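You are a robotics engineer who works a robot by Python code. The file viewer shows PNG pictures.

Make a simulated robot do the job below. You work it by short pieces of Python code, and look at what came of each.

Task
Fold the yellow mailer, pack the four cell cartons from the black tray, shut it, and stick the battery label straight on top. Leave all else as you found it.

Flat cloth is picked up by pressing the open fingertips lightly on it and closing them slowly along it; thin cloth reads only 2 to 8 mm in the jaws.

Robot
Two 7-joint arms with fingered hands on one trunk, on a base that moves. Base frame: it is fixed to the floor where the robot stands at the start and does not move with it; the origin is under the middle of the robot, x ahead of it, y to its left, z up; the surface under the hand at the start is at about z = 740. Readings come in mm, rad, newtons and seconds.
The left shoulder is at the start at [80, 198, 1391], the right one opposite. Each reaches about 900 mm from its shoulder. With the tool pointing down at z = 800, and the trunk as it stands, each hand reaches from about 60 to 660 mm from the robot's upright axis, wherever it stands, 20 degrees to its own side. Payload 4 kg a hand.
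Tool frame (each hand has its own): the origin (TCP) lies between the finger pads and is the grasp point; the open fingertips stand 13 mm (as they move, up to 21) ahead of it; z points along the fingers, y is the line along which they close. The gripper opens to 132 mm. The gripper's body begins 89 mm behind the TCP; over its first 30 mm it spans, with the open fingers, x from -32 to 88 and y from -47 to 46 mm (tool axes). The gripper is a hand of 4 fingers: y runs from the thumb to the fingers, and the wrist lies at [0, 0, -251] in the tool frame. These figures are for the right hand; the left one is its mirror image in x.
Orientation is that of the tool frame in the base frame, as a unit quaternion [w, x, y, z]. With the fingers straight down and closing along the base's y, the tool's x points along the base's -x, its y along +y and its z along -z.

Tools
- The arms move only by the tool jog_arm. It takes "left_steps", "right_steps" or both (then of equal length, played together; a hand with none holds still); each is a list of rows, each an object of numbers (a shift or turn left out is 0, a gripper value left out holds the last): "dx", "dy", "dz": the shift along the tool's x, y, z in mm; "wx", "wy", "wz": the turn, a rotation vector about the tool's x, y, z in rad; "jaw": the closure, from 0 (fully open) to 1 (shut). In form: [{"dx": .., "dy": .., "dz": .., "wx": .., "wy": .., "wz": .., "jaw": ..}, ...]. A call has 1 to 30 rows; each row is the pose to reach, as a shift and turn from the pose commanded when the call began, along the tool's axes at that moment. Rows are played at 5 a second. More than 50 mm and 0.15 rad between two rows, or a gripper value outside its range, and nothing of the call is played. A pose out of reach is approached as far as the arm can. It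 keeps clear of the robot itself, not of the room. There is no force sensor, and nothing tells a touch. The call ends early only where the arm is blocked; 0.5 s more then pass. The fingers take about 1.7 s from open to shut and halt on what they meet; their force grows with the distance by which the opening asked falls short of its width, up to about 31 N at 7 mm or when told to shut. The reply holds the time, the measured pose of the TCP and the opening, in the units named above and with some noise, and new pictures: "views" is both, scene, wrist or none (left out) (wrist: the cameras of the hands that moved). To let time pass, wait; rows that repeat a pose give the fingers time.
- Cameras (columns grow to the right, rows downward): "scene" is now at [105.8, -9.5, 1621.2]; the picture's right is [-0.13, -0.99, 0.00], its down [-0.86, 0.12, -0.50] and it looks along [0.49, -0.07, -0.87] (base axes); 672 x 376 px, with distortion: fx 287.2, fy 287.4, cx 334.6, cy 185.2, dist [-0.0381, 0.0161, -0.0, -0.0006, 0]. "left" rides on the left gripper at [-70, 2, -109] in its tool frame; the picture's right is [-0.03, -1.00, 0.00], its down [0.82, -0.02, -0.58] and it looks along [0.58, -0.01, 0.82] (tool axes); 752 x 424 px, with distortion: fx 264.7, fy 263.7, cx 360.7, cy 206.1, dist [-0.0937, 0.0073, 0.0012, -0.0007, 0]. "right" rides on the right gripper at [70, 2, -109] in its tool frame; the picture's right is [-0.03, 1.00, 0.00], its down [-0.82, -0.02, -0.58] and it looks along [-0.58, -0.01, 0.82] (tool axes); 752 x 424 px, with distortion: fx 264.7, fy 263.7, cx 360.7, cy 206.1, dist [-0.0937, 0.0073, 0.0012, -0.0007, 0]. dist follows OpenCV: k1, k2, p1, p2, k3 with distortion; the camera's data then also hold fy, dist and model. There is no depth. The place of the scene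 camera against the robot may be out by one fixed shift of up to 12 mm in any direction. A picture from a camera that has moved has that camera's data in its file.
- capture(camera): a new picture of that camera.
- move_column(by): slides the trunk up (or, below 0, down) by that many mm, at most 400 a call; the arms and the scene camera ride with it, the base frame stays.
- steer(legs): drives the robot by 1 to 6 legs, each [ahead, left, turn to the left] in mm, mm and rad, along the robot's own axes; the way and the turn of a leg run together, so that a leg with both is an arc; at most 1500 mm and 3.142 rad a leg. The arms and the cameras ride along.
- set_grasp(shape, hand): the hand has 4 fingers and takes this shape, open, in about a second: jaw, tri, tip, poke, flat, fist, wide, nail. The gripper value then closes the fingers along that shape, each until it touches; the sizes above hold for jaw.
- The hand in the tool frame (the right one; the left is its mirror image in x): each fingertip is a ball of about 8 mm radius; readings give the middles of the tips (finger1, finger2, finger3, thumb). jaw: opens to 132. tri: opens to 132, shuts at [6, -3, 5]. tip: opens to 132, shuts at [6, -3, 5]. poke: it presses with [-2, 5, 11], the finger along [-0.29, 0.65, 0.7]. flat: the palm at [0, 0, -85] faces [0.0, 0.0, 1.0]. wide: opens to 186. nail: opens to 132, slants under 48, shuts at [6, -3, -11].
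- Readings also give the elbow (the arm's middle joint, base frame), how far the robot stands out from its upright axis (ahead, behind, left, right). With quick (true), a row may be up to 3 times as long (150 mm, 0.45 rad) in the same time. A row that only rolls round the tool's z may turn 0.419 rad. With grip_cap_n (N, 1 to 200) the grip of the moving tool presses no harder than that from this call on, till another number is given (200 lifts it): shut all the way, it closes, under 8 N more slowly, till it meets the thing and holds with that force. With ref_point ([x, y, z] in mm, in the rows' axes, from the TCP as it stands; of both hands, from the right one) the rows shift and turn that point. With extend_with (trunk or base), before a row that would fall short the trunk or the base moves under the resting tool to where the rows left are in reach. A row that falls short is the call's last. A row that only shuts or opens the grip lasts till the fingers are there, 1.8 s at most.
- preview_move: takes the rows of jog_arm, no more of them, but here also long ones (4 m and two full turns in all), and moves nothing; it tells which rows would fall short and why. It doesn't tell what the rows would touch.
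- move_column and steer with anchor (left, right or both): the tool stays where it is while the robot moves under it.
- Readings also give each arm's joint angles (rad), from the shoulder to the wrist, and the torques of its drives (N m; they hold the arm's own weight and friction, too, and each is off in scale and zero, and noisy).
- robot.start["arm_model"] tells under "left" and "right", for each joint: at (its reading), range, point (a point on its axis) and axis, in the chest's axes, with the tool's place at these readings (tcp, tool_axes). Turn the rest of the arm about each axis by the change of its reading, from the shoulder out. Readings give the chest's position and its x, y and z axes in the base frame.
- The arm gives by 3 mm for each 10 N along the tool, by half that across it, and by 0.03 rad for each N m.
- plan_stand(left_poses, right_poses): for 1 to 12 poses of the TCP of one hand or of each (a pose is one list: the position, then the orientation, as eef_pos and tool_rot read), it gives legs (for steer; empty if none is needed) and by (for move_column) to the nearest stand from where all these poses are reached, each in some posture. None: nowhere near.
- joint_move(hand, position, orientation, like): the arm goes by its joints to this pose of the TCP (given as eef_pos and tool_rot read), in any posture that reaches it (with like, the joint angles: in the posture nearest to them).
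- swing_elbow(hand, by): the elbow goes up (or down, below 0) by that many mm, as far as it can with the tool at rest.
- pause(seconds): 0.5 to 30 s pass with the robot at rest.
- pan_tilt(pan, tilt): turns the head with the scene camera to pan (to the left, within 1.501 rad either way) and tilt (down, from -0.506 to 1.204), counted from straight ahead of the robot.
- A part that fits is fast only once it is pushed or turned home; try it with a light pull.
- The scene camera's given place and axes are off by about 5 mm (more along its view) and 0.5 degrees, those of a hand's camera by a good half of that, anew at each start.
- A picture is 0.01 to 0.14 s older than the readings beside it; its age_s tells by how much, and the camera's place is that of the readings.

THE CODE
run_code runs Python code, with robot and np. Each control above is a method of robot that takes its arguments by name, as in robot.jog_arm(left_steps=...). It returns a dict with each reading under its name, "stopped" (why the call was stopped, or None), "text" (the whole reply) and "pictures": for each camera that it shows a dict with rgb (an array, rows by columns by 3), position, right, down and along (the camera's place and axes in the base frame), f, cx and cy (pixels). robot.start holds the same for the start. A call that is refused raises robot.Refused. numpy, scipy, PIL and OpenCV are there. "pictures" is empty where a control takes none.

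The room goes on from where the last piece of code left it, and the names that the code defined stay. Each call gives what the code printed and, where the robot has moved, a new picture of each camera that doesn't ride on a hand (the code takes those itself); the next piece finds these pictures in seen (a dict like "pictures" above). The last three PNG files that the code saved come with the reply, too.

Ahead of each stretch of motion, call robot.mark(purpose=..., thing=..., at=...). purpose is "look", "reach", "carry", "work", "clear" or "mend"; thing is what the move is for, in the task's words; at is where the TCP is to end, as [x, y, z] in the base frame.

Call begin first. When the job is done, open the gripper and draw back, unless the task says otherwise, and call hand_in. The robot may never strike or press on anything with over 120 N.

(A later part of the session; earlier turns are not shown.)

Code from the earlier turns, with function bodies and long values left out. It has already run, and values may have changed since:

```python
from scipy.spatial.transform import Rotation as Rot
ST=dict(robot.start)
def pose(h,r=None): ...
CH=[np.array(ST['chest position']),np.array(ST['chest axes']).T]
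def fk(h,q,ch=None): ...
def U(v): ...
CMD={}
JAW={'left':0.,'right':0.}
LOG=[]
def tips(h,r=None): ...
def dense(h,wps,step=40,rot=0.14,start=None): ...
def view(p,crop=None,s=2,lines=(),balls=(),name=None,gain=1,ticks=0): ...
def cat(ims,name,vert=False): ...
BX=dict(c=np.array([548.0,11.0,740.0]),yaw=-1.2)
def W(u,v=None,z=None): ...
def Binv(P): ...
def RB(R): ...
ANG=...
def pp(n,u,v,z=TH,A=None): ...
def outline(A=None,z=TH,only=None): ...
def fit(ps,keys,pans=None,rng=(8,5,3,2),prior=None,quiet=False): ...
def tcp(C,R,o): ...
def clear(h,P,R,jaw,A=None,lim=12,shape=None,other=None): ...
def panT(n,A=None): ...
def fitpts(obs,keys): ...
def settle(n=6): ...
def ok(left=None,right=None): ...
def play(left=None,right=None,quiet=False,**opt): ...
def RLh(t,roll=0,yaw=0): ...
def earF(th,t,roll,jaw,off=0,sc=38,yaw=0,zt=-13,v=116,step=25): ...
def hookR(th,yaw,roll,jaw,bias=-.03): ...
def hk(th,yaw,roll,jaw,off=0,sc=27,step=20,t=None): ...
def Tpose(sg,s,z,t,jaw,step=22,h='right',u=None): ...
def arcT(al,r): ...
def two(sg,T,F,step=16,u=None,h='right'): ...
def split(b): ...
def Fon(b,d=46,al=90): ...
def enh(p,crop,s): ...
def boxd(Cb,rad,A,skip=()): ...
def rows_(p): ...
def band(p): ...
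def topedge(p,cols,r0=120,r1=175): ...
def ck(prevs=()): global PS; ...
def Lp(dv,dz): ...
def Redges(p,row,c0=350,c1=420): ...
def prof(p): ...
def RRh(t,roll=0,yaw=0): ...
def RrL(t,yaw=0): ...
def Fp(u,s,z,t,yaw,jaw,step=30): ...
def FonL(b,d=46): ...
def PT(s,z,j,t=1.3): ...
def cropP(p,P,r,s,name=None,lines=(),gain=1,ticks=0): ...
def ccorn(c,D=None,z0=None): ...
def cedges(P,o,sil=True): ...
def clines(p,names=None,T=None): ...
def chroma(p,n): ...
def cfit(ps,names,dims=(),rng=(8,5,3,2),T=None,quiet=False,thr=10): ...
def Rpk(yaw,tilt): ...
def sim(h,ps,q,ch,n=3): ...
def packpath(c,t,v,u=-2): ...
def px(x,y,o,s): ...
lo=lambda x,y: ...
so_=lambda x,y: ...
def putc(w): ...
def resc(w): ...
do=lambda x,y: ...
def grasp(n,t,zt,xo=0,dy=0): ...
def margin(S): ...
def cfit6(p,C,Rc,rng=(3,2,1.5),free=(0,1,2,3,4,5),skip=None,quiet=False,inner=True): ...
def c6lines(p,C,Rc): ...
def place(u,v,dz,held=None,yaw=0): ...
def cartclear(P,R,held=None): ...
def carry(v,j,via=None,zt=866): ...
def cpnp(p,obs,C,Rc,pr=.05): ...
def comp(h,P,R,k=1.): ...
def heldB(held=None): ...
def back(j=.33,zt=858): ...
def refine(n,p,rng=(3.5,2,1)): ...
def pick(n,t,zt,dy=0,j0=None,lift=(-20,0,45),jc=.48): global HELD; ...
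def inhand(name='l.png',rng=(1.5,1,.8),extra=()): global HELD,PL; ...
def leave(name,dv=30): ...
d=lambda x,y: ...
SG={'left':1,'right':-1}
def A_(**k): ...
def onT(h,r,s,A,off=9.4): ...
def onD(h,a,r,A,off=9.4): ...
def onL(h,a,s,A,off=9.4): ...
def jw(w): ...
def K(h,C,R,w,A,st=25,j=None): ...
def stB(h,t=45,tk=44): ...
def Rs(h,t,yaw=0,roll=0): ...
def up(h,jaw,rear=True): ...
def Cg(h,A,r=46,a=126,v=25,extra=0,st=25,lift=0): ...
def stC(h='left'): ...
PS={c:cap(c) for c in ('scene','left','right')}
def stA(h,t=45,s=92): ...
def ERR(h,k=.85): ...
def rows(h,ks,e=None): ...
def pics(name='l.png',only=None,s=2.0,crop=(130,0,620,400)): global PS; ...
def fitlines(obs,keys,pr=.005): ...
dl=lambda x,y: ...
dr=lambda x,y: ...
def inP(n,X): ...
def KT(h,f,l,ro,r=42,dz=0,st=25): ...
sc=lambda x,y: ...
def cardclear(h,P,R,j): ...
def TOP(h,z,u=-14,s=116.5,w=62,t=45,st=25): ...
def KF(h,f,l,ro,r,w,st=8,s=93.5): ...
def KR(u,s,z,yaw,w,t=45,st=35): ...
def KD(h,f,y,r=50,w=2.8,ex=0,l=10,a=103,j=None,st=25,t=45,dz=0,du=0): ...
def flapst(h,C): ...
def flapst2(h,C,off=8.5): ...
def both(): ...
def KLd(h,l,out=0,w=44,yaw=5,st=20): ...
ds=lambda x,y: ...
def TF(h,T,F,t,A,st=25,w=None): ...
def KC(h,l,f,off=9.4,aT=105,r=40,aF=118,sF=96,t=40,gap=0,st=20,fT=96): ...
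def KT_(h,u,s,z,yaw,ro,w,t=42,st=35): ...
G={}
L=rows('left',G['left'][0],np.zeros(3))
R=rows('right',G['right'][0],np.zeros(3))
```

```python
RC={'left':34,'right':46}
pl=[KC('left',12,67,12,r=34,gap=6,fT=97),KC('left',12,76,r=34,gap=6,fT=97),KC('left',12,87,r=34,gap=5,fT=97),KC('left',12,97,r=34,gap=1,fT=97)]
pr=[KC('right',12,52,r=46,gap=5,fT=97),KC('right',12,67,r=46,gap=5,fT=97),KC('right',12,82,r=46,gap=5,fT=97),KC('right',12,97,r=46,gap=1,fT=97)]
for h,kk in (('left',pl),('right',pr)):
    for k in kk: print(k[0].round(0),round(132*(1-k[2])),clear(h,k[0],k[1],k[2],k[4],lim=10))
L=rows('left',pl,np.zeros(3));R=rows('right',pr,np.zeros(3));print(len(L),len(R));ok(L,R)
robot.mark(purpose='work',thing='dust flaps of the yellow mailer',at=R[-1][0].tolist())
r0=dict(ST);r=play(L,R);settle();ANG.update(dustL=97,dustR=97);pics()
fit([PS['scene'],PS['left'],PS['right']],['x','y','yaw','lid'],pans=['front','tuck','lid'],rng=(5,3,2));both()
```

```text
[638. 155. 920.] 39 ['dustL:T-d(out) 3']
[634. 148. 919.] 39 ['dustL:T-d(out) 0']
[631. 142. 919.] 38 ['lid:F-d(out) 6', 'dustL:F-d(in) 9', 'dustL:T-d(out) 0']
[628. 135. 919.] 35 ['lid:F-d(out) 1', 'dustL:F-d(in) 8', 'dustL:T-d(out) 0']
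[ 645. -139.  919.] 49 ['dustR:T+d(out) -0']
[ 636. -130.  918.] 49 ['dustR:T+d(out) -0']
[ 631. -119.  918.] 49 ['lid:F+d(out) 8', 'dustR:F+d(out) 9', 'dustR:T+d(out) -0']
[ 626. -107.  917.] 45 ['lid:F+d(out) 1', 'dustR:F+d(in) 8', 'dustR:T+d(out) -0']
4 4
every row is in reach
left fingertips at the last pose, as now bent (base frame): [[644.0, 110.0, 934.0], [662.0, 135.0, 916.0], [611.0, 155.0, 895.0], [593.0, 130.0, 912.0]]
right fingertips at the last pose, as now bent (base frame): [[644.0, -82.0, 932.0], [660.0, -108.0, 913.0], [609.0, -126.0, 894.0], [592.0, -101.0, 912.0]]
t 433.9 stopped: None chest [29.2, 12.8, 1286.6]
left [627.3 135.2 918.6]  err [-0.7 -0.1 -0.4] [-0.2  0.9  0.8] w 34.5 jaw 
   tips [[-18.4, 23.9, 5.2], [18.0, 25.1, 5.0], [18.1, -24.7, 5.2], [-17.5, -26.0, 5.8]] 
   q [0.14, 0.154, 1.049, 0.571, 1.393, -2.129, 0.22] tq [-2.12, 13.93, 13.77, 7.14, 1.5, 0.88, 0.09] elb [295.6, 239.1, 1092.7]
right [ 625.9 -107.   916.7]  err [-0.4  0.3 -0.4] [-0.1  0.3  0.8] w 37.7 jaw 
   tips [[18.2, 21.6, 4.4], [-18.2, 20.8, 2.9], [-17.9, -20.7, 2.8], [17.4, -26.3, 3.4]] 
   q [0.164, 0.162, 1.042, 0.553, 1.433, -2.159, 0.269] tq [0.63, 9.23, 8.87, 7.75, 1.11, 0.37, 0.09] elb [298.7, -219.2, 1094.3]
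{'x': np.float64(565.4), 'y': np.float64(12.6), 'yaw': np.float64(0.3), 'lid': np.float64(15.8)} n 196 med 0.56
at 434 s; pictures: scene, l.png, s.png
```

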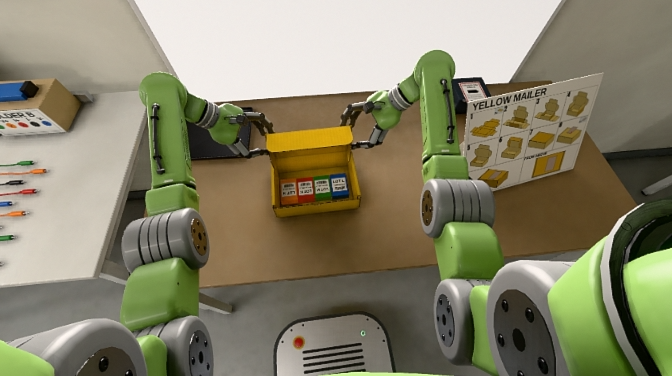

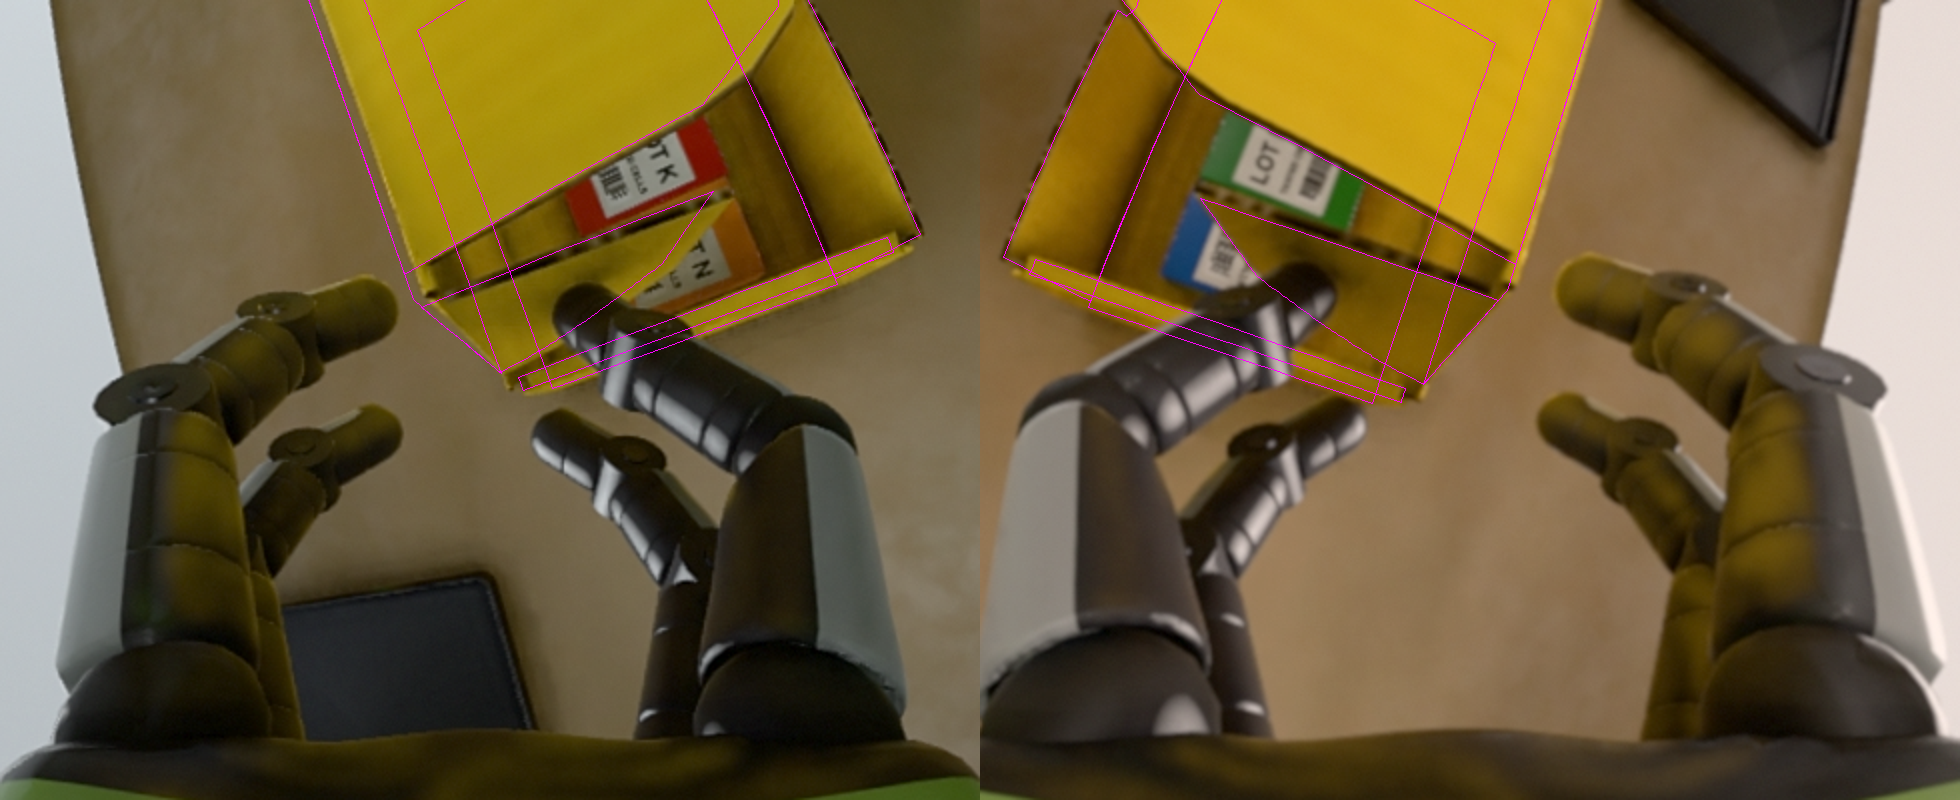

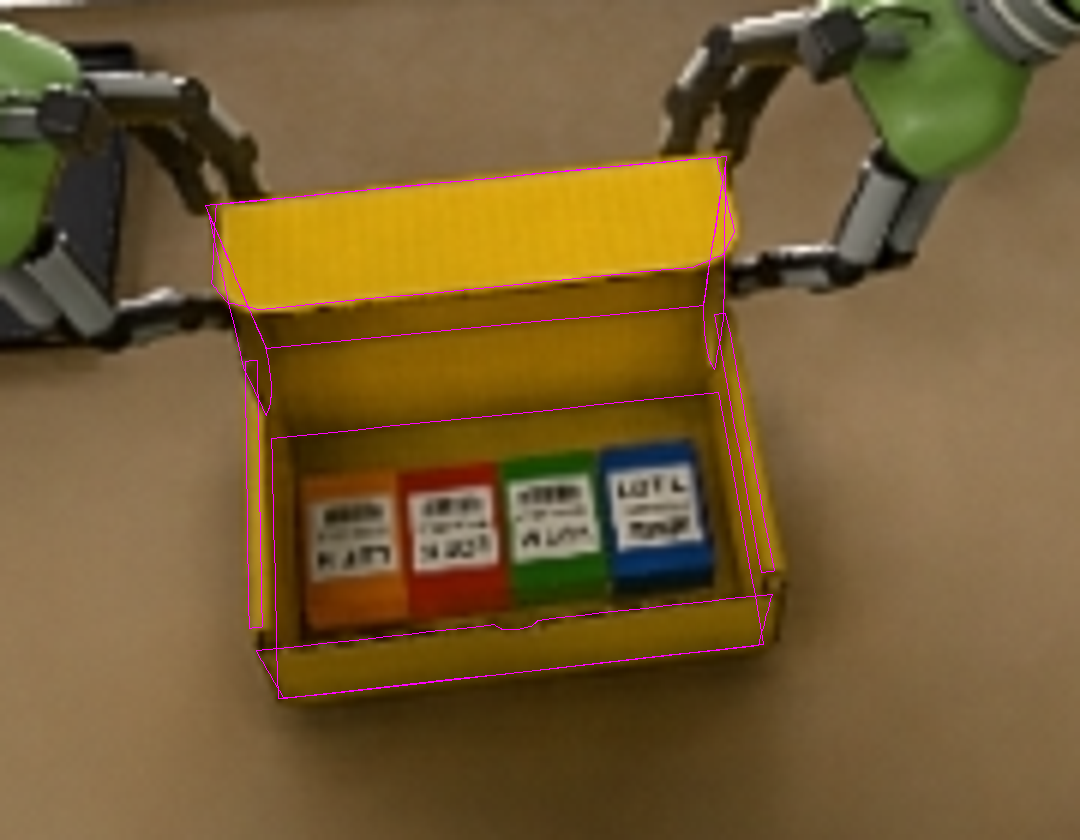

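```python
BX['c'][1]=12.0
def SW(h,l,st=18): return KC(h,l,97,r=RC[h],gap=0,fT=97,st=st)
L=rows('left',[SW('left',l) for l in (21,28,36)],np.zeros(3));R=rows('right',[SW('right',l) for l in (21,28,36)],np.zeros(3));print(len(L),len(R));ok(L,R)
robot.mark(purpose='work',thing='lid of the yellow mailer',at=R[-1][0].tolist())
r0=dict(ST);r=play(L,R);settle();ANG.update(lid=35);pics()
fit([PS['scene'],PS['left'],PS['right']],['x','y','yaw','lid'],pans=['front','tuck','lid'],rng=(8,5,3,2));both()
```

```text
4 4
every row is in reach
left fingertips at the last pose, as now bent (base frame): [[591.0, 108.0, 920.0], [615.0, 133.0, 913.0], [583.0, 152.0, 878.0], [558.0, 125.0, 884.0]]
right fingertips at the last pose, as now bent (base frame): [[593.0, -84.0, 920.0], [614.0, -110.0, 909.0], [574.0, -128.0, 869.0], [549.0, -102.0, 877.0]]
t 435.8 stopped: None chest [28.6, 12.8, 1286.3]
left [585.4 132.9 901.7]  err [-0.6 -0.5 -0.6] [-0.2  0.8  0.9] w 33.6 jaw 
   tips [[-17.7, 26.1, 5.1], [18.0, 25.1, 5.0], [18.1, -24.7, 5.2], [-19.3, -24.7, 4.5]] 
   q [0.173, -0.387, 1.154, 1.061, 1.26, -1.758, -0.236] tq [-1.12, 7.35, 12.07, 7.43, 0.99, 0.65, -0.05] elb [180.4, 225.9, 1035.7]
right [ 581.6 -109.9  897.2]  err [ 0.3 -0.9 -0.2] [-0.1  0.4  0.7] w 44.8 jaw 
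   tips [[17.5, 31.0, 4.4], [-18.6, 30.0, 5.0], [-17.7, -29.7, 5.4], [18.4, -30.5, 5.2]] 
   q [0.223, -0.353, 1.052, 1.134, 1.335, -1.815, -0.154] tq [0.7, 5.57, 8.4, 8.61, 0.92, 0.43, 0.0] elb [183.2, -200.2, 1024.9]
{'x': np.float64(562.2), 'y': np.float64(9.2), 'yaw': np.float64(-0.1), 'lid': np.float64(33.7)} n 165 med 0.43
at 436 s; pictures: scene, l.png, s.png
```

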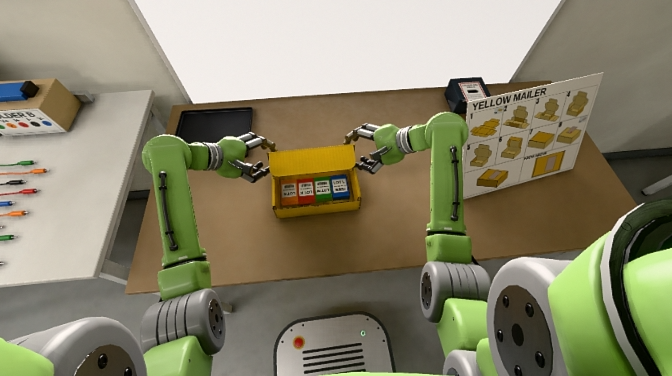

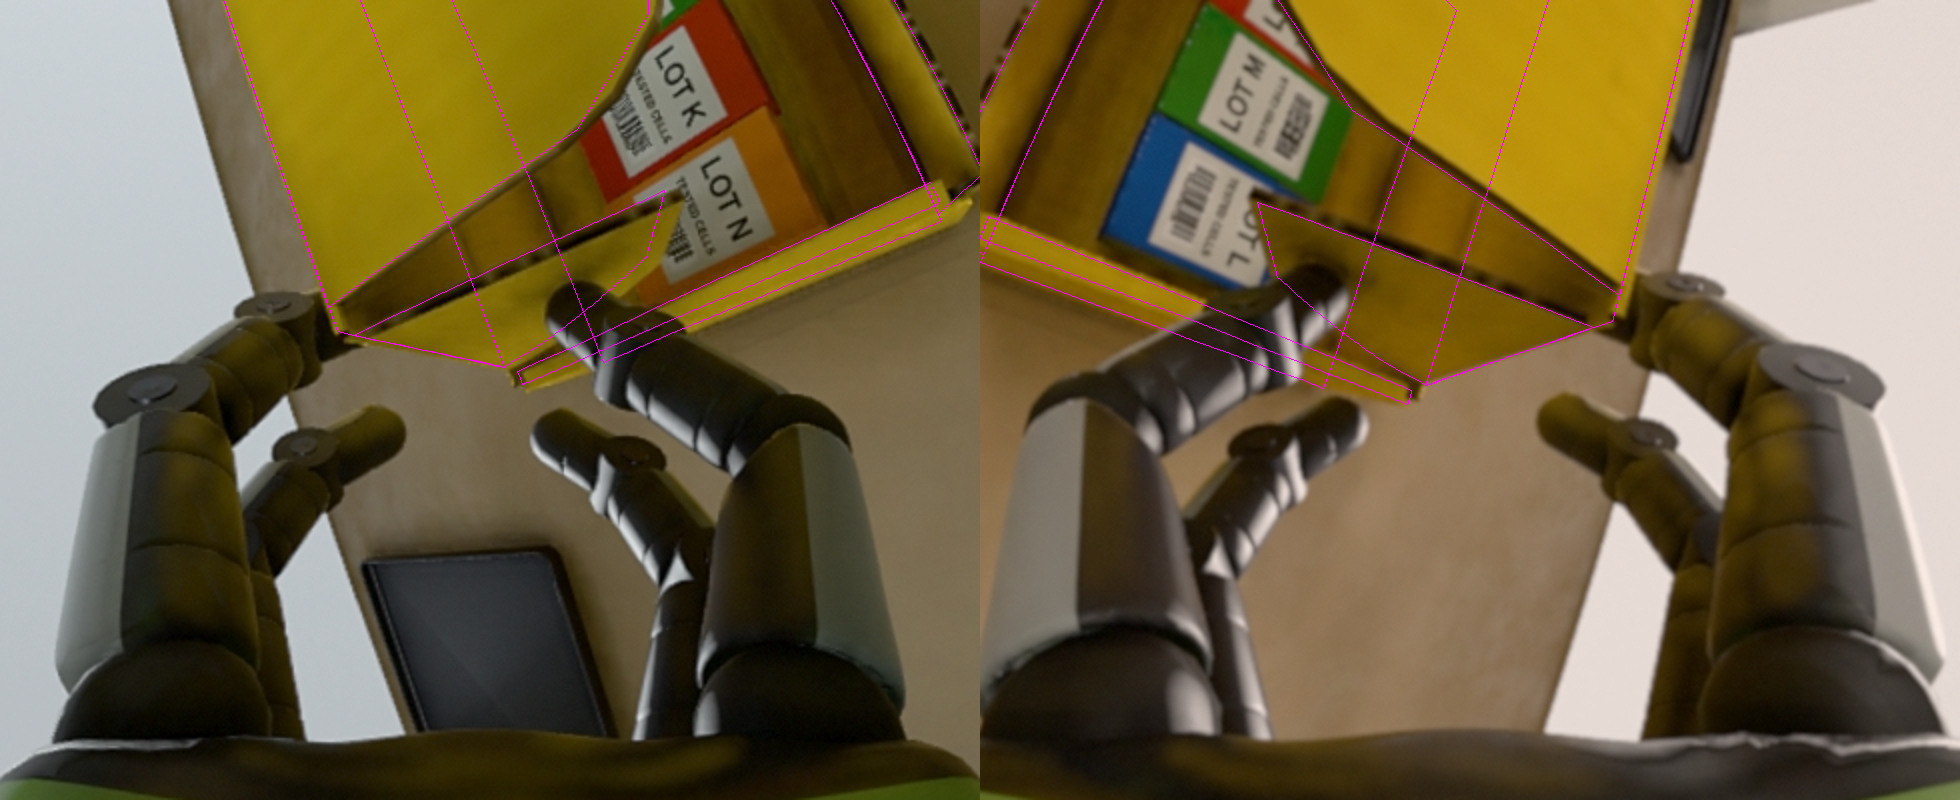

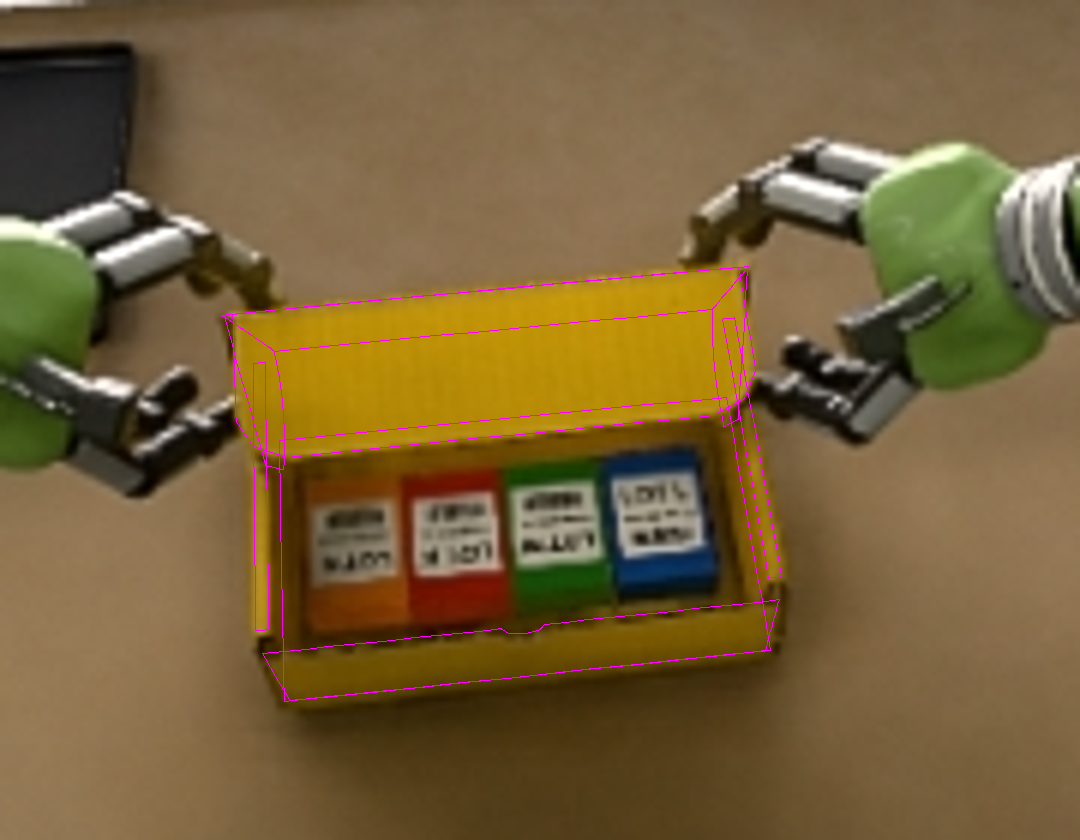

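```python
def KY(h,l,dy,st=18,gap=0):
    k=KC(h,l,97,r=RC[h],gap=gap,fT=97);F=k[0]+k[1]@up(h,k[2]);A=A_(lid=l,dust=88.5)
    ax=RB(panT('lid',A)[0]@np.array([1.,0,0]));R=Rot.from_rotvec(np.radians(-SG[h]*dy)*ax).as_matrix()@k[1]
    return (tcp(F,R,up(h,k[2])),R,k[2],st,A)
S2={h:[SW(h,44),SW(h,52),KY(h,57,13)] for h in ('left','right')}
for h in S2:
    for k in S2[h]: print(h,k[0].round(0),Binv(k[0]+k[1]@up(h,k[2],False)).round(0),clear(h,k[0],k[1],k[2],k[4],lim=10))
h='left';A=A_(lid=57,dust=88.5,tuck=68)
def CG(l,f,**kw): return Cg('left',A_(lid=l,dust=88.5,tuck=f),**{**dict(r=43,a=124,v=20),**kw})
k=S2[h][-1]
c0=CG(57,68,lift=14)
tr=[(k[0]+[-4,22,20],k[1],k[2],35,A),(c0[0]+[-10,105,45],Rs(h,28,-10,35),c0[2],35,A),(c0[0]+[-4,40,25],Rs(h,8,0,15),c0[2],35,A),c0]
fold=[CG(57,68),CG(59,78),CG(62,89),CG(65,98),CG(69,98),CG(73,96)]
allk=S2[h]+tr+fold
st=(k[0],k[1],k[2])
for p in dense(h,[x[:4] for x in tr],start=st): print('  ',p[0].round(0),clear(h,*p,A,lim=12,other=S2['right'][-1][:3]))
for k in fold: print(k[0].round(0),round(132*(1-k[2])),pp('tuck',365,0,1.4,k[4]).round(0),clear(h,k[0],k[1],k[2],k[4],lim=10,other=S2['right'][-1][:3]))
S=sim(h,rows(h,allk,np.zeros(3)),np.array(ST[h+'_joint angles']),CH);print(margin(S));print(S[::2].round(2))
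```

```text
left [572. 130. 893.] [-13. 115. 133.] ['lid:F-d(out) 0', 'dustL:F-d(in) 8', 'dustL:T-d(out) 0']
left [562. 130. 882.] [-20. 115. 119.] ['lid:F-d(out) -0', 'dustL:F-d(in) 8', 'dustL:T-d(out) -0']
left [560. 133. 880.] [-20. 125. 114.] ['lid:F-d(out) -0', 'dustL:F-d(in) 8', 'dustL:T-d(out) 4']
right [ 566. -112.  887.] [ -22. -114.  125.] ['lid:F+d(out) 0', 'dustR:F+d(in) 7', 'dustR:T+d(out) 0']
right [ 557. -112.  876.] [ -28. -114.  110.] ['lid:F+d(out) -0', 'dustR:F+d(in) 7', 'dustR:T+d(out) 0']
right [ 556. -116.  873.] [ -28. -126.  105.] ['lid:F+d(out) -0', 'dustR:F+d(in) 8', 'dustR:T+d(out) 5']
   [556. 155. 900.] []
   [548. 151. 909.] []
   [540. 148. 918.] []
   [531. 145. 927.] []
   [523. 141. 937.] []
   [515. 138. 946.] []
   [507. 134. 955.] []
   [508. 118. 950.] []
   [510. 102. 945.] []
   [511.  86. 940.] []
   [513.  69. 935.] []
   [515.  49. 923.] []
   [517.  29. 910.] []
[516.  29. 898.] 51 [-95.   0. 130.] ['lid:F-d(out) 0', 'tuck:T-d(out) 0']
[514.  29. 890.] 49 [-90.   0. 114.] ['lid:F-d(out) 0', 'tuck:T-d(out) 0']
[513.  29. 880.] 47 [-81.   0.  97.] ['lid:F+d(out) -0', 'tuck:T-d(out) 0']
[512.  29. 871.] 44 [-73.   0.  84.] ['lid:F-d(out) 0', 'tuck:T-d(out) -0']
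[508.  29. 861.] 44 [-73.   0.  73.] ['lid:F-d(out) 0', 'tuck:T-d(out) 0']
[505.  29. 852.] 45 [-75.   0.  63.] ['front:T+d(in) 7', 'lid:F-d(out) 0', 'tuck:T+d(out) -0']
-0.0902088687713584
[[ 0.19 -0.5   1.09  1.2   1.25 -1.6  -0.45  0.  ]
 [ 0.2  -0.56  1.    1.31  1.25 -1.48 -0.75  0.03]
 [ 0.26 -0.56  1.05  1.33  1.28 -1.62 -0.79  0.  ]
 [ 0.21 -0.67  1.17  1.38  1.21 -1.68 -0.45  0.  ]
 [ 0.17 -0.75  1.3   1.4   1.16 -1.77 -0.1   0.  ]
 [ 0.12 -0.83  1.44  1.38  1.14 -1.88  0.25  0.  ]
 [-0.12 -0.77  1.53  1.26  0.89 -1.94  0.63  0.  ]
 [-0.31 -0.6   1.6   0.98  0.77 -2.09  1.01  0.  ]
 [-0.44 -0.24  1.52  0.58  0.77 -2.25  1.23  0.  ]
 [-0.47 -0.36  1.49  0.74  0.64 -2.11  1.16  0.  ]
 [-0.52 -0.52  1.44  0.95  0.45 -1.91  1.1   0.  ]
 [-0.58 -0.65  1.36  1.13  0.25 -1.69  1.06  0.  ]
 [-0.64 -0.73  1.27  1.24  0.04 -1.47  1.08  0.  ]]
at 436 s; pictures: none, as the robot has not moved
```

```python
h='left';k=S2[h][-1];q0=np.array(ST[h+'_joint angles'])
def plan(v):
    c0=CG(57,68,lift=14,v=v)
    tr=[(k[0]+[6,24,24],Rs(h,40,-25,48),k[2],35,A),(c0[0]+[22,110-v,45],Rs(h,28,-10,18),c0[2],35,A),(c0[0]+[6,20,22],Rs(h,8,0,7),c0[2],35,A),c0]
    fold=[CG(l,f,v=v) for l,f in ((57,68),(59,78),(62,89),(65,98),(69,98),(73,96))]
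    return tr,fold
for v in (20,45,65):
    tr,fold=plan(v);ps=rows(h,S2[h]+tr+fold,np.zeros(3));S=sim(h,ps,q0,CH);print(v,len(ps),round(margin(S),2),S.min(0).round(2),S.max(0).round(2),S[-1].round(2),fk(h,S[-1,:7])[2][[3,5]].round(0))
tr,fold=plan(60)
for p in dense(h,[x[:4] for x in tr],start=k[:3]): print('  ',p[0].round(0),clear(h,*p,A,lim=14,other=S2['right'][-1][:3]))
print(sim(h,rows(h,S2[h]+tr+fold,np.zeros(3)),q0,CH)[::2].round(2))
# joint poses at which the arms stopped earlier, and the most inward ones reached without a stop
Q=np.array([r_[hh+'_joint angles'] for r_ in LOG for hh in ('left','right') if hh+'_joint angles' in r_]);i=np.where((Q[:,0]<-.25))[0];print(Q[i][np.argsort(Q[i,1])][:8].round(2))
```

```text
20 27 0.15 [-0.66 -0.74  1.    0.6  -0.03 -2.26 -0.82  0.  ] [ 0.24 -0.23  1.57  1.32  1.32 -1.4   1.24  0.05] [-0.66 -0.74  1.2   1.29 -0.03 -1.4   1.1   0.  ] [[  99.  215. 1028.]
 [ 343.   29. 1045.]]
45 27 0.15 [-0.59 -0.79  1.    0.64 -0.01 -2.27 -0.82  0.  ] [ 0.24 -0.29  1.59  1.35  1.32 -1.37  1.19  0.06] [-0.59 -0.79  1.18  1.35 -0.01 -1.37  1.02  0.  ] [[  86.  223. 1027.]
 [ 343.   54. 1045.]]
65 27 0.12 [-0.53 -0.82  1.    0.67  0.02 -2.28 -0.82  0.  ] [ 0.24 -0.33  1.59  1.4   1.32 -1.35  1.16  0.06] [-0.53 -0.82  1.17  1.4   0.02 -1.35  0.95  0.  ] [[  77.  227. 1026.]
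 [ 343.   74. 1045.]]
   [562. 141. 888.] ['lid:F-d(out) 11', 'dustL:F-d(in) 13', 'dustL:T-d(out) 11']
   [564. 149. 896.] []
   [566. 157. 904.] []
   [561. 149. 914.] []
   [555. 142. 924.] ['lid:T-d(out) 9', 'tuck:T-d(out) 13', 'dustL:T-d(out) 11']
   [550. 134. 935.] ['lid:T-d(out) 13']
   [544. 127. 945.] []
   [539. 119. 955.] []
   [535. 112. 949.] []
   [531. 104. 944.] []
   [527.  97. 938.] []
   [523.  89. 932.] []
   [520.  79. 921.] []
   [517.  69. 910.] ['lid:F-d(out) 14', 'tuck:T-d(out) 14']
[[ 0.19 -0.5   1.09  1.2   1.25 -1.6  -0.45  0.  ]
 [ 0.2  -0.56  1.    1.31  1.25 -1.48 -0.75  0.03]
 [ 0.21 -0.52  1.07  1.25  1.24 -1.63 -0.63  0.  ]
 [ 0.24 -0.43  1.19  1.08  1.32 -1.86 -0.28  0.  ]
 [ 0.16 -0.47  1.33  1.05  1.26 -1.97  0.08  0.  ]
 [ 0.08 -0.47  1.47  0.95  1.25 -2.11  0.42  0.  ]
 [-0.02 -0.47  1.56  0.88  1.16 -2.18  0.7   0.  ]
 [-0.16 -0.45  1.59  0.83  0.99 -2.22  0.93  0.  ]
 [-0.3  -0.37  1.57  0.72  0.86 -2.26  1.11  0.  ]
 [-0.36 -0.36  1.5   0.72  0.75 -2.22  1.13  0.06]
 [-0.4  -0.51  1.46  0.94  0.59 -2.04  1.05  0.  ]
 [-0.45 -0.66  1.38  1.16  0.39 -1.8   0.98  0.  ]
 [-0.5  -0.75  1.28  1.31  0.19 -1.56  0.94  0.  ]
 [-0.55 -0.81  1.17  1.39  0.01 -1.35  0.96  0.  ]]
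[[-1.14 -0.82  0.67  2.02  2.12  2.19  0.3 ]
 [-1.51 -0.8   0.49  2.02  1.75  1.99  0.76]
 [-1.45 -0.79  0.46  2.02  1.8   1.91  0.76]
 [-1.44 -0.79  0.46  2.02  1.8   1.91  0.76]
 [-0.7  -0.78  0.48  1.81  1.23  1.12 -0.46]
 [-1.27 -0.77  0.48  2.02  2.04  1.89  0.6 ]
 [-1.1  -0.76  0.56  1.97  2.23  2.03  0.38]
 [-1.1  -0.75  0.52  2.    2.2   1.95  0.42]]
at 436 s; pictures: none, as the robot has not moved
```

```python
def plan(v,a):
    c0=CG(57,68,lift=14,v=v,a=a)
    tr=[(k[0]+[6,26,26],Rs(h,40,-25,48),k[2],35,A),(c0[0]+[16,118-v,55],Rs(h,28,-10,14),jw(60),35,A),(c0[0]+[4,20,26],Rs(h,8,0,0),c0[2],35,A),c0]
    fold=[CG(l,f,v=v,a=a) for l,f in ((57,68),(59,78),(62,89),(65,98),(69,98),(73,96))]
    return tr,fold
for v,a in ((30,100),(60,100),(60,108),(30,108)):
    tr,fold=plan(v,a);ps=rows(h,S2[h]+tr+fold,np.zeros(3));S=sim(h,ps,q0,CH);print(v,a,len(ps),round(margin(S),2),S.min(0).round(2),S.max(0).round(2),S[-1].round(2),fk(h,S[-1,:7])[2][[3,5]].round(0))
tr,fold=plan(50,104)
for p in dense(h,[x[:4] for x in tr],start=k[:3]): print('  ',p[0].round(0),clear(h,*p,A,lim=14,other=S2['right'][-1][:3]))
for kk in fold: print(kk[0].round(0),round(132*(1-kk[2])),clear(h,kk[0],kk[1],kk[2],kk[4],lim=10,other=S2['right'][-1][:3]))
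print(sim(h,rows(h,S2[h]+tr+fold,np.zeros(3)),q0,CH)[::2].round(2))
```

```text
30 100 25 0.15 [-0.52 -0.57  1.    0.38  0.33 -2.36 -0.82  0.  ] [ 0.24 -0.01  1.57  1.32  1.32 -1.44  1.26  0.03] [-0.52 -0.56  1.3   1.06  0.33 -1.72  1.02  0.  ] [[ 148.  187. 1044.]
 [ 415.   39. 1078.]]
60 100 25 0.15 [-0.44 -0.62  1.    0.42  0.35 -2.38 -0.82  0.  ] [ 0.24 -0.07  1.58  1.32  1.32 -1.44  1.21  0.03] [-0.44 -0.62  1.3   1.13  0.35 -1.71  0.94  0.  ] [[ 138.  196. 1042.]
 [ 415.   69. 1078.]]
60 108 25 0.15 [-0.47 -0.69  1.    0.49  0.26 -2.36 -0.82  0.  ] [ 0.24 -0.15  1.59  1.32  1.33 -1.44  1.2   0.03] [-0.47 -0.69  1.27  1.22  0.26 -1.61  0.94  0.  ] [[ 119.  204. 1036.]
 [ 393.   69. 1071.]]
30 108 25 0.15 [-0.55 -0.63  1.    0.45  0.24 -2.34 -0.82  0.  ] [ 0.24 -0.09  1.59  1.32  1.33 -1.44  1.25  0.03] [-0.55 -0.63  1.28  1.15  0.24 -1.63  1.02  0.  ] [[ 130.  196. 1038.]
 [ 393.   39. 1071.]]
   [562. 142. 889.] ['lid:F-d(out) 11', 'dustL:F-d(in) 13', 'dustL:T-d(out) 11']
   [564. 150. 897.] []
   [566. 159. 906.] []
   [561. 153. 916.] []
   [556. 146. 927.] []
   [551. 140. 938.] []
   [546. 134. 948.] []
   [541. 127. 959.] []
   [538. 115. 952.] []
   [535. 103. 944.] []
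   [532.  91. 937.] []
   [529.  79. 930.] []
   [527.  69. 917.] []
   [525.  59. 904.] ['tuck:T-d(out) 14']
[525.  59. 892.] 67 ['lid:F-d(out) 0', 'tuck:T-d(out) -0']
[523.  59. 885.] 64 ['lid:F-d(out) 0', 'tuck:T-d(out) 0']
[522.  59. 875.] 60 ['lid:F-d(out) -0', 'tuck:T-d(out) 0']
[522.  59. 866.] 56 ['lid:F+d(out) -0', 'tuck:T-d(out) 0']
[518.  59. 858.] 56 ['lid:F-d(out) 0', 'tuck:T-d(out) -0']
[515.  59. 849.] 57 ['front:T-d(in) 7', 'lid:F-d(out) 0', 'tuck:T+d(out) -0']
[[ 0.19 -0.5   1.09  1.2   1.25 -1.6  -0.45  0.  ]
 [ 0.2  -0.56  1.    1.31  1.25 -1.48 -0.75  0.03]
 [ 0.21 -0.52  1.07  1.25  1.24 -1.64 -0.63  0.  ]
 [ 0.24 -0.43  1.19  1.08  1.32 -1.87 -0.27  0.  ]
 [ 0.16 -0.44  1.34  1.01  1.28 -2.02  0.11  0.  ]
 [ 0.1  -0.41  1.49  0.86  1.3  -2.18  0.48  0.  ]
 [-0.01 -0.37  1.58  0.74  1.23 -2.27  0.77  0.  ]
 [-0.17 -0.29  1.58  0.63  1.07 -2.32  1.01  0.  ]
 [-0.29 -0.16  1.51  0.49  0.96 -2.36  1.18  0.  ]
 [-0.35 -0.09  1.42  0.46  0.89 -2.34  1.2   0.02]
 [-0.39 -0.33  1.43  0.75  0.69 -2.13  1.1   0.  ]
 [-0.44 -0.53  1.36  1.01  0.46 -1.87  1.    0.  ]
 [-0.48 -0.63  1.29  1.15  0.3  -1.67  0.97  0.  ]]
at 436 s; pictures: none, as the robot has not moved
```

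```python
L=rows('left',S2['left'],np.zeros(3));R=rows('right',S2['right'],np.zeros(3));print(len(L),len(R));ok(L,R)
robot.mark(purpose='work',thing='lid of the yellow mailer',at=R[-1][0].tolist())
r0=dict(ST);r=play(L,R);settle();ANG.update(lid=56,dustL=88.5,dustR=88.5);pics()
fit([PS['scene'],PS['left'],PS['right']],['x','y','yaw','lid'],pans=['front','tuck','lid'],rng=(8,5,3,2));both()
```

```text
4 5
every row is in reach
left fingertips at the last pose, as now bent (base frame): [[555.0, 103.0, 895.0], [583.0, 126.0, 900.0], [569.0, 154.0, 861.0], [539.0, 132.0, 855.0]]
right fingertips at the last pose, as now bent (base frame): [[554.0, -87.0, 894.0], [582.0, -110.0, 896.0], [562.0, -140.0, 848.0], [534.0, -118.0, 845.0]]
t 437.3 stopped: None chest [28.2, 11.4, 1286.3]
left [558.4 132.2 880.3]  err [-1.6 -0.7  0.5] [0.  0.6 1.3] w 33.6 jaw 
   tips [[-18.5, 25.2, 5.7], [18.0, 25.1, 5.0], [18.1, -24.7, 5.2], [-19.3, -24.7, 4.5]] 
   q [0.187, -0.56, 1.007, 1.328, 1.206, -1.504, -0.796] tq [-0.95, 4.56, 10.91, 7.23, 0.49, 0.41, 0.0] elb [115.6, 213.0, 1010.9]
right [ 556.  -116.5  875.2]  err [ 0.3 -0.4  1.9] [-0.2  0.2  0.7] w 43.9 jaw 
   tips [[17.5, 31.0, 4.4], [-18.6, 30.0, 5.0], [-17.7, -29.7, 5.4], [18.2, -29.4, 4.8]] 
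   q [0.267, -0.501, 0.906, 1.37, 1.297, -1.59, -0.731] tq [0.94, 2.98, 7.4, 8.34, 0.63, 0.21, -0.07] elb [126.8, -189.6, 996.9]
{'x': np.float64(556.7), 'y': np.float64(7.0), 'yaw': np.float64(1.1), 'lid': np.float64(54.6)} n 117 med 0.42
at 437 s; pictures: scene, l.png, s.png
```

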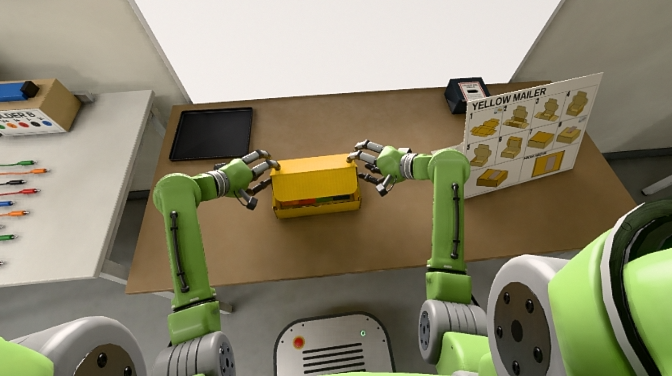

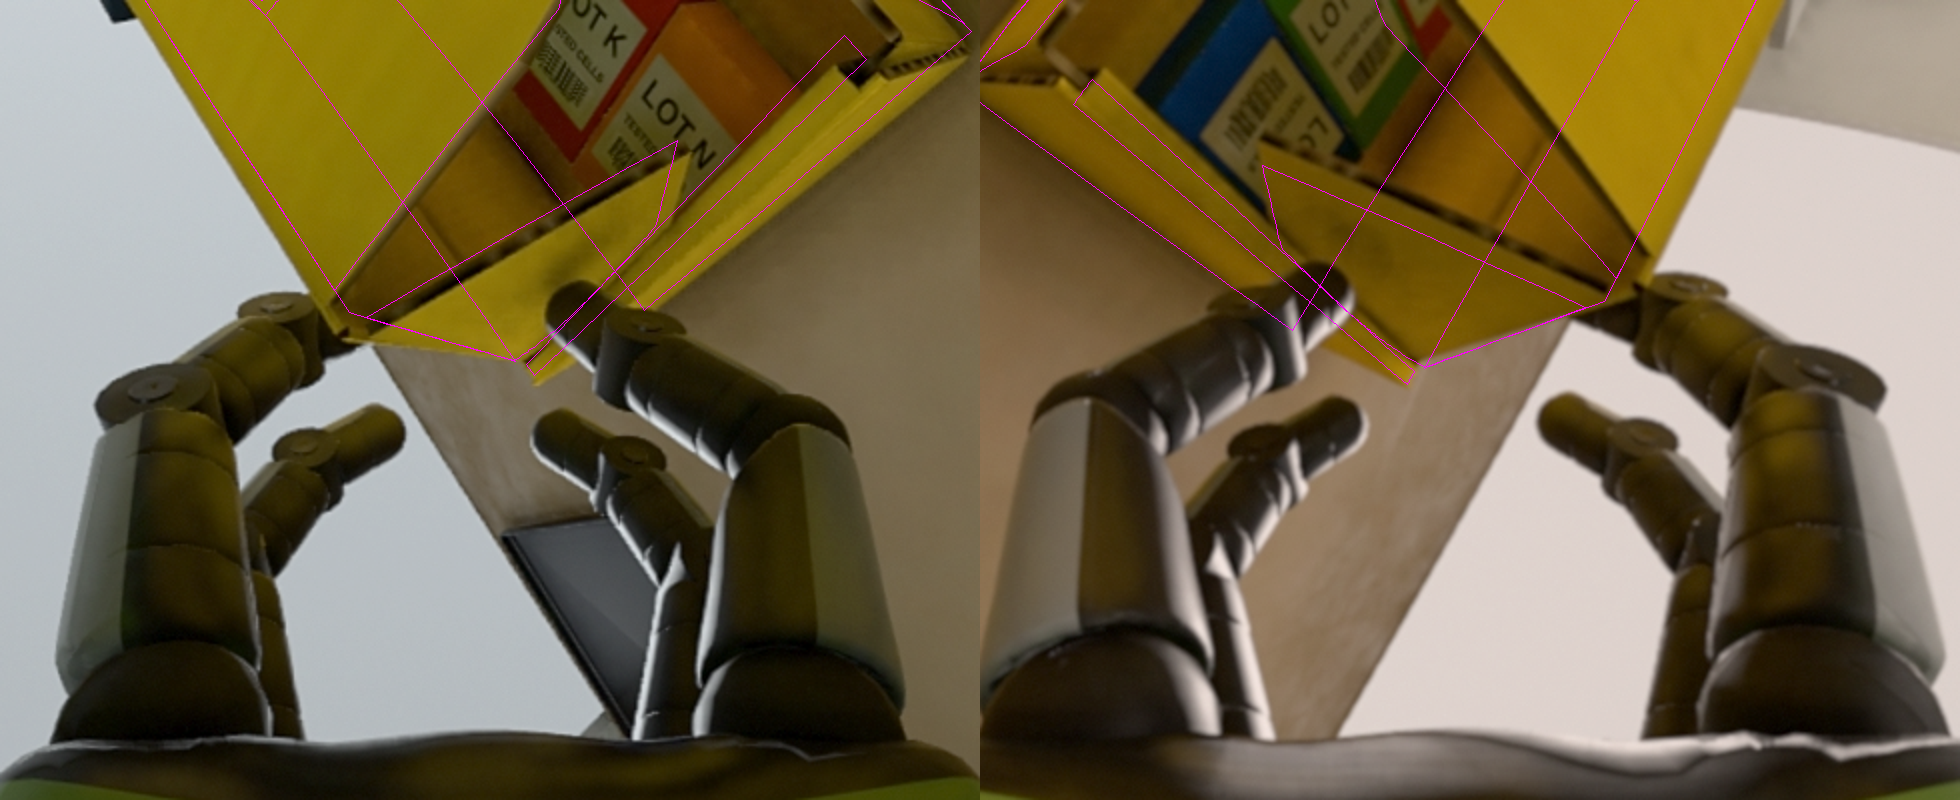

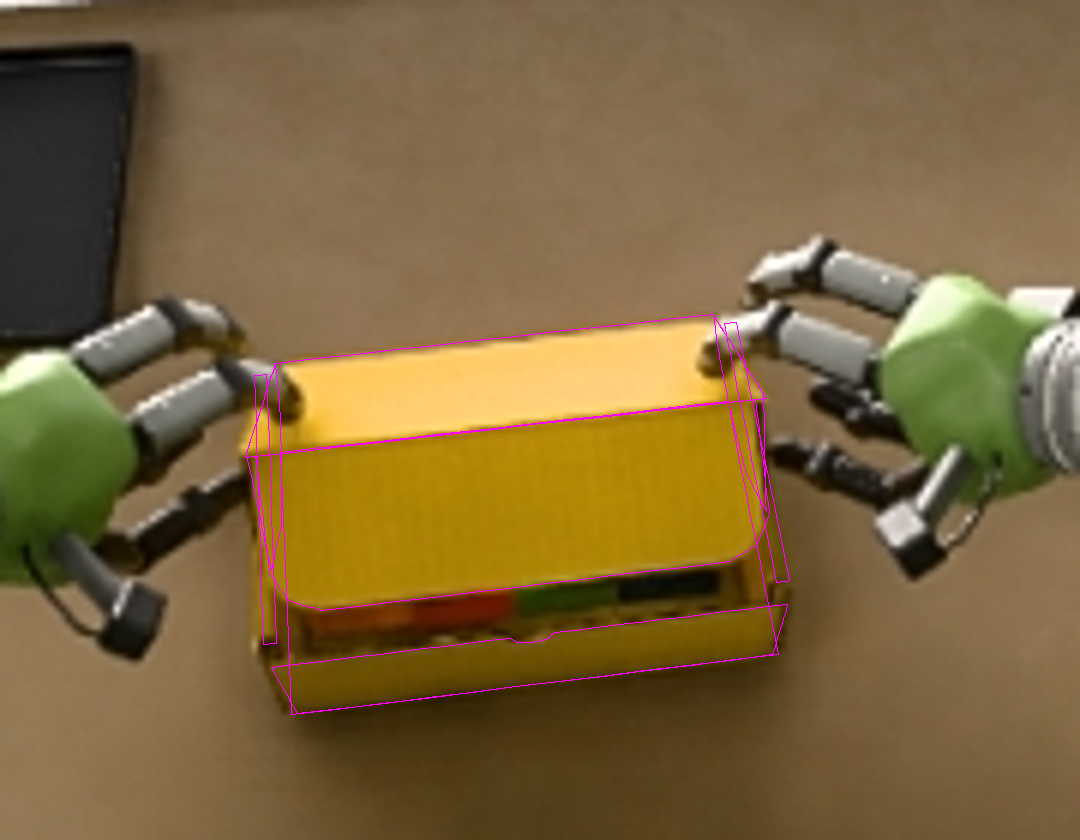

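```python
obs=[(PS['left'],dl(346,338),('lid',298,110,1.4)),(PS['left'],dl(690,152),('dustL',269,173,1.4)),(PS['left'],dl(836,68),('spL',-74,201,0)),(PS['left'],dl(530,362),('lid',150,110,1.4)),
(PS['right'],dr(1643,280),('lid',298,-110,1.4)),(PS['right'],dr(1262,138),('dustR',269,-173,1.4)),(PS['right'],dr(1098,70),('spR',-74,-201,0)),
(PS['scene'],ds(242,455),('lid',298,110,1.4)),(PS['scene'],ds(762,398),('lid',298,-110,1.4))]
fitpts(obs,['x','y','yaw','lid','dustL','dustR']);both()
for h in ('left','right'): print(inP('lid',tips(h)[0]).round(1))
```

```text
{'x': np.float64(557.2), 'y': np.float64(8.8), 'yaw': np.float64(-0.4), 'lid': np.float64(54.5), 'dustL': np.float64(91.0), 'dustR': np.float64(89.5)} 15.6
[265.   94.7  -5.4]
[265.2 -96.2  -8.8]
at 437 s; pictures: l.png, s.png
```

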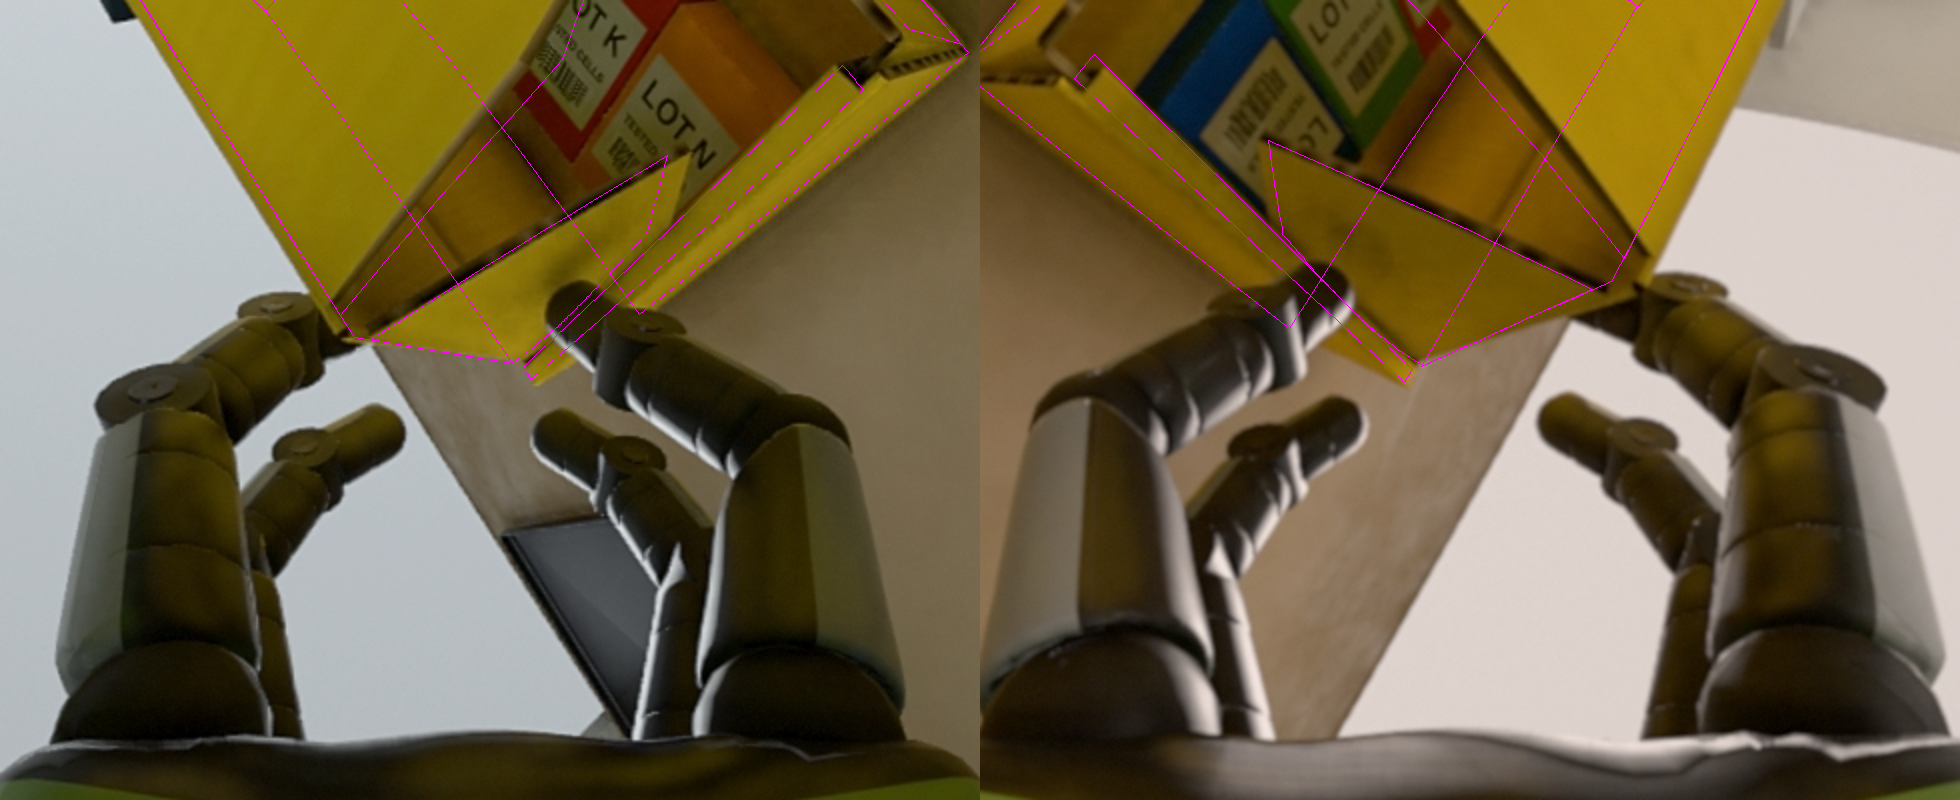

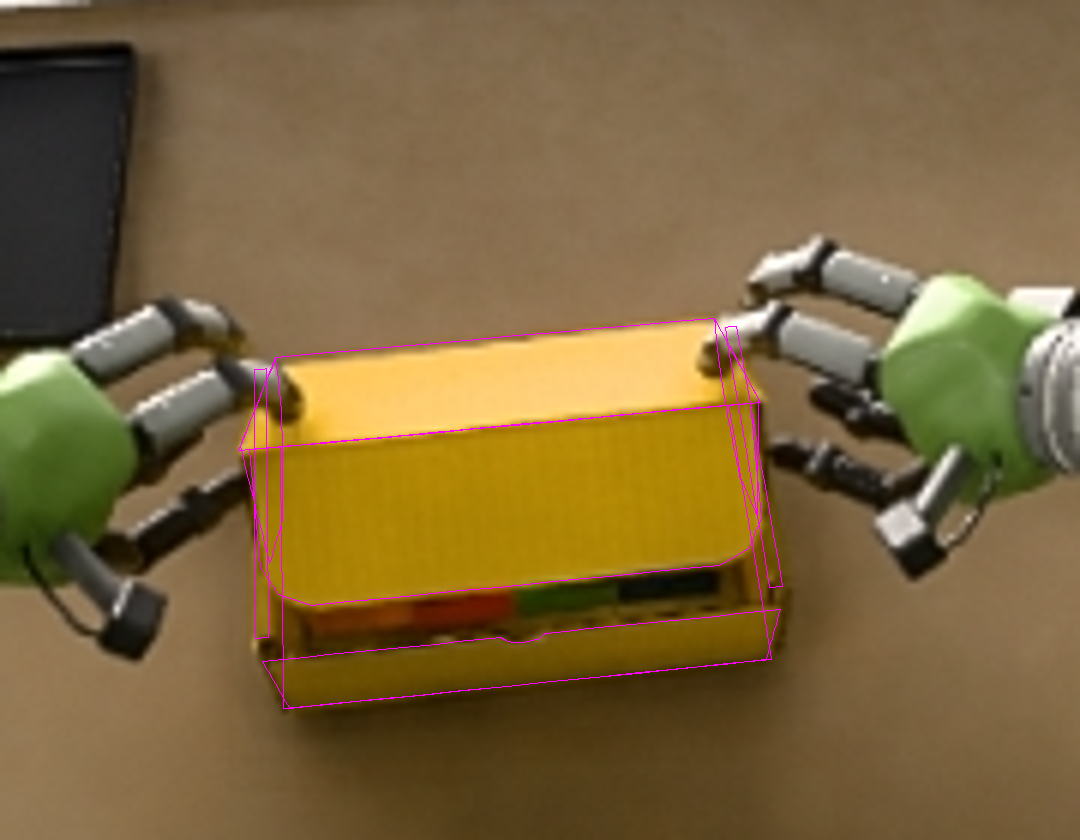

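```python
BX['c']=np.array([557.,8.3,740.]);BX['yaw']=0.4;ANG.update(lid=54.5,dustL=89,dustR=89,tuck=68)
h='left';A=A_();k=(CMD[h][0],CMD[h][1],JAW[h])
c0=CG(55,68,lift=12,v=45,a=102)
tr=[(k[0]+[6,26,26],Rs(h,40,-25,48),k[2],35,A),(c0[0]+[16,118-45,55],Rs(h,28,-10,14),jw(60),35,A),(c0[0]+[4,20,26],Rs(h,8,0,0),c0[2],35,A),c0]
L=rows(h,tr,np.zeros(3));print(len(L),margin(sim(h,L,np.array(ST[h+'_joint angles']),CH)))
for p in L: 
    c=clear(h,*p,A,lim=12,other=(*CMD['right'],JAW['right']))
    if c: print(p[0].round(0),c)
ok(L)
robot.mark(purpose='reach',thing='lid and tuck flap of the yellow mailer',at=L[-1][0].tolist())
r=play(L);settle();pics();both()
```

```text
14 0.20243849541208858
[562. 142. 889.] ['lid:F-d(out) 10', 'dustL:F-d(in) 11']
[524.  53. 906.] ['lid:F+d(out) 11', 'tuck:T-d(out) 11']
every row is in reach
left fingertips at the last pose, as now bent (base frame): [[549.0, 34.0, 899.0], [548.0, 70.0, 899.0], [498.0, 69.0, 905.0], [499.0, 32.0, 905.0]]
t 440.6 stopped: None chest [28.7, 11.2, 1286.3]
left [522.7  51.1 906.5]  err [-1.1 -2.   0.7] [-0.   1.1  0.9] w 81.3 jaw 
   tips [[-18.8, 49.7, 5.7], [17.9, 49.2, 5.4], [17.8, -48.4, 5.5], [-18.9, -48.8, 5.1]] 
   q [-0.351, -0.007, 1.452, 0.319, 0.955, -2.4, 1.283] tq [-0.89, 12.96, 13.31, 6.98, 0.35, 0.02, -0.03] elb [266.2, 152.5, 1132.4]
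at 441 s; pictures: scene, l.png, s.png
```

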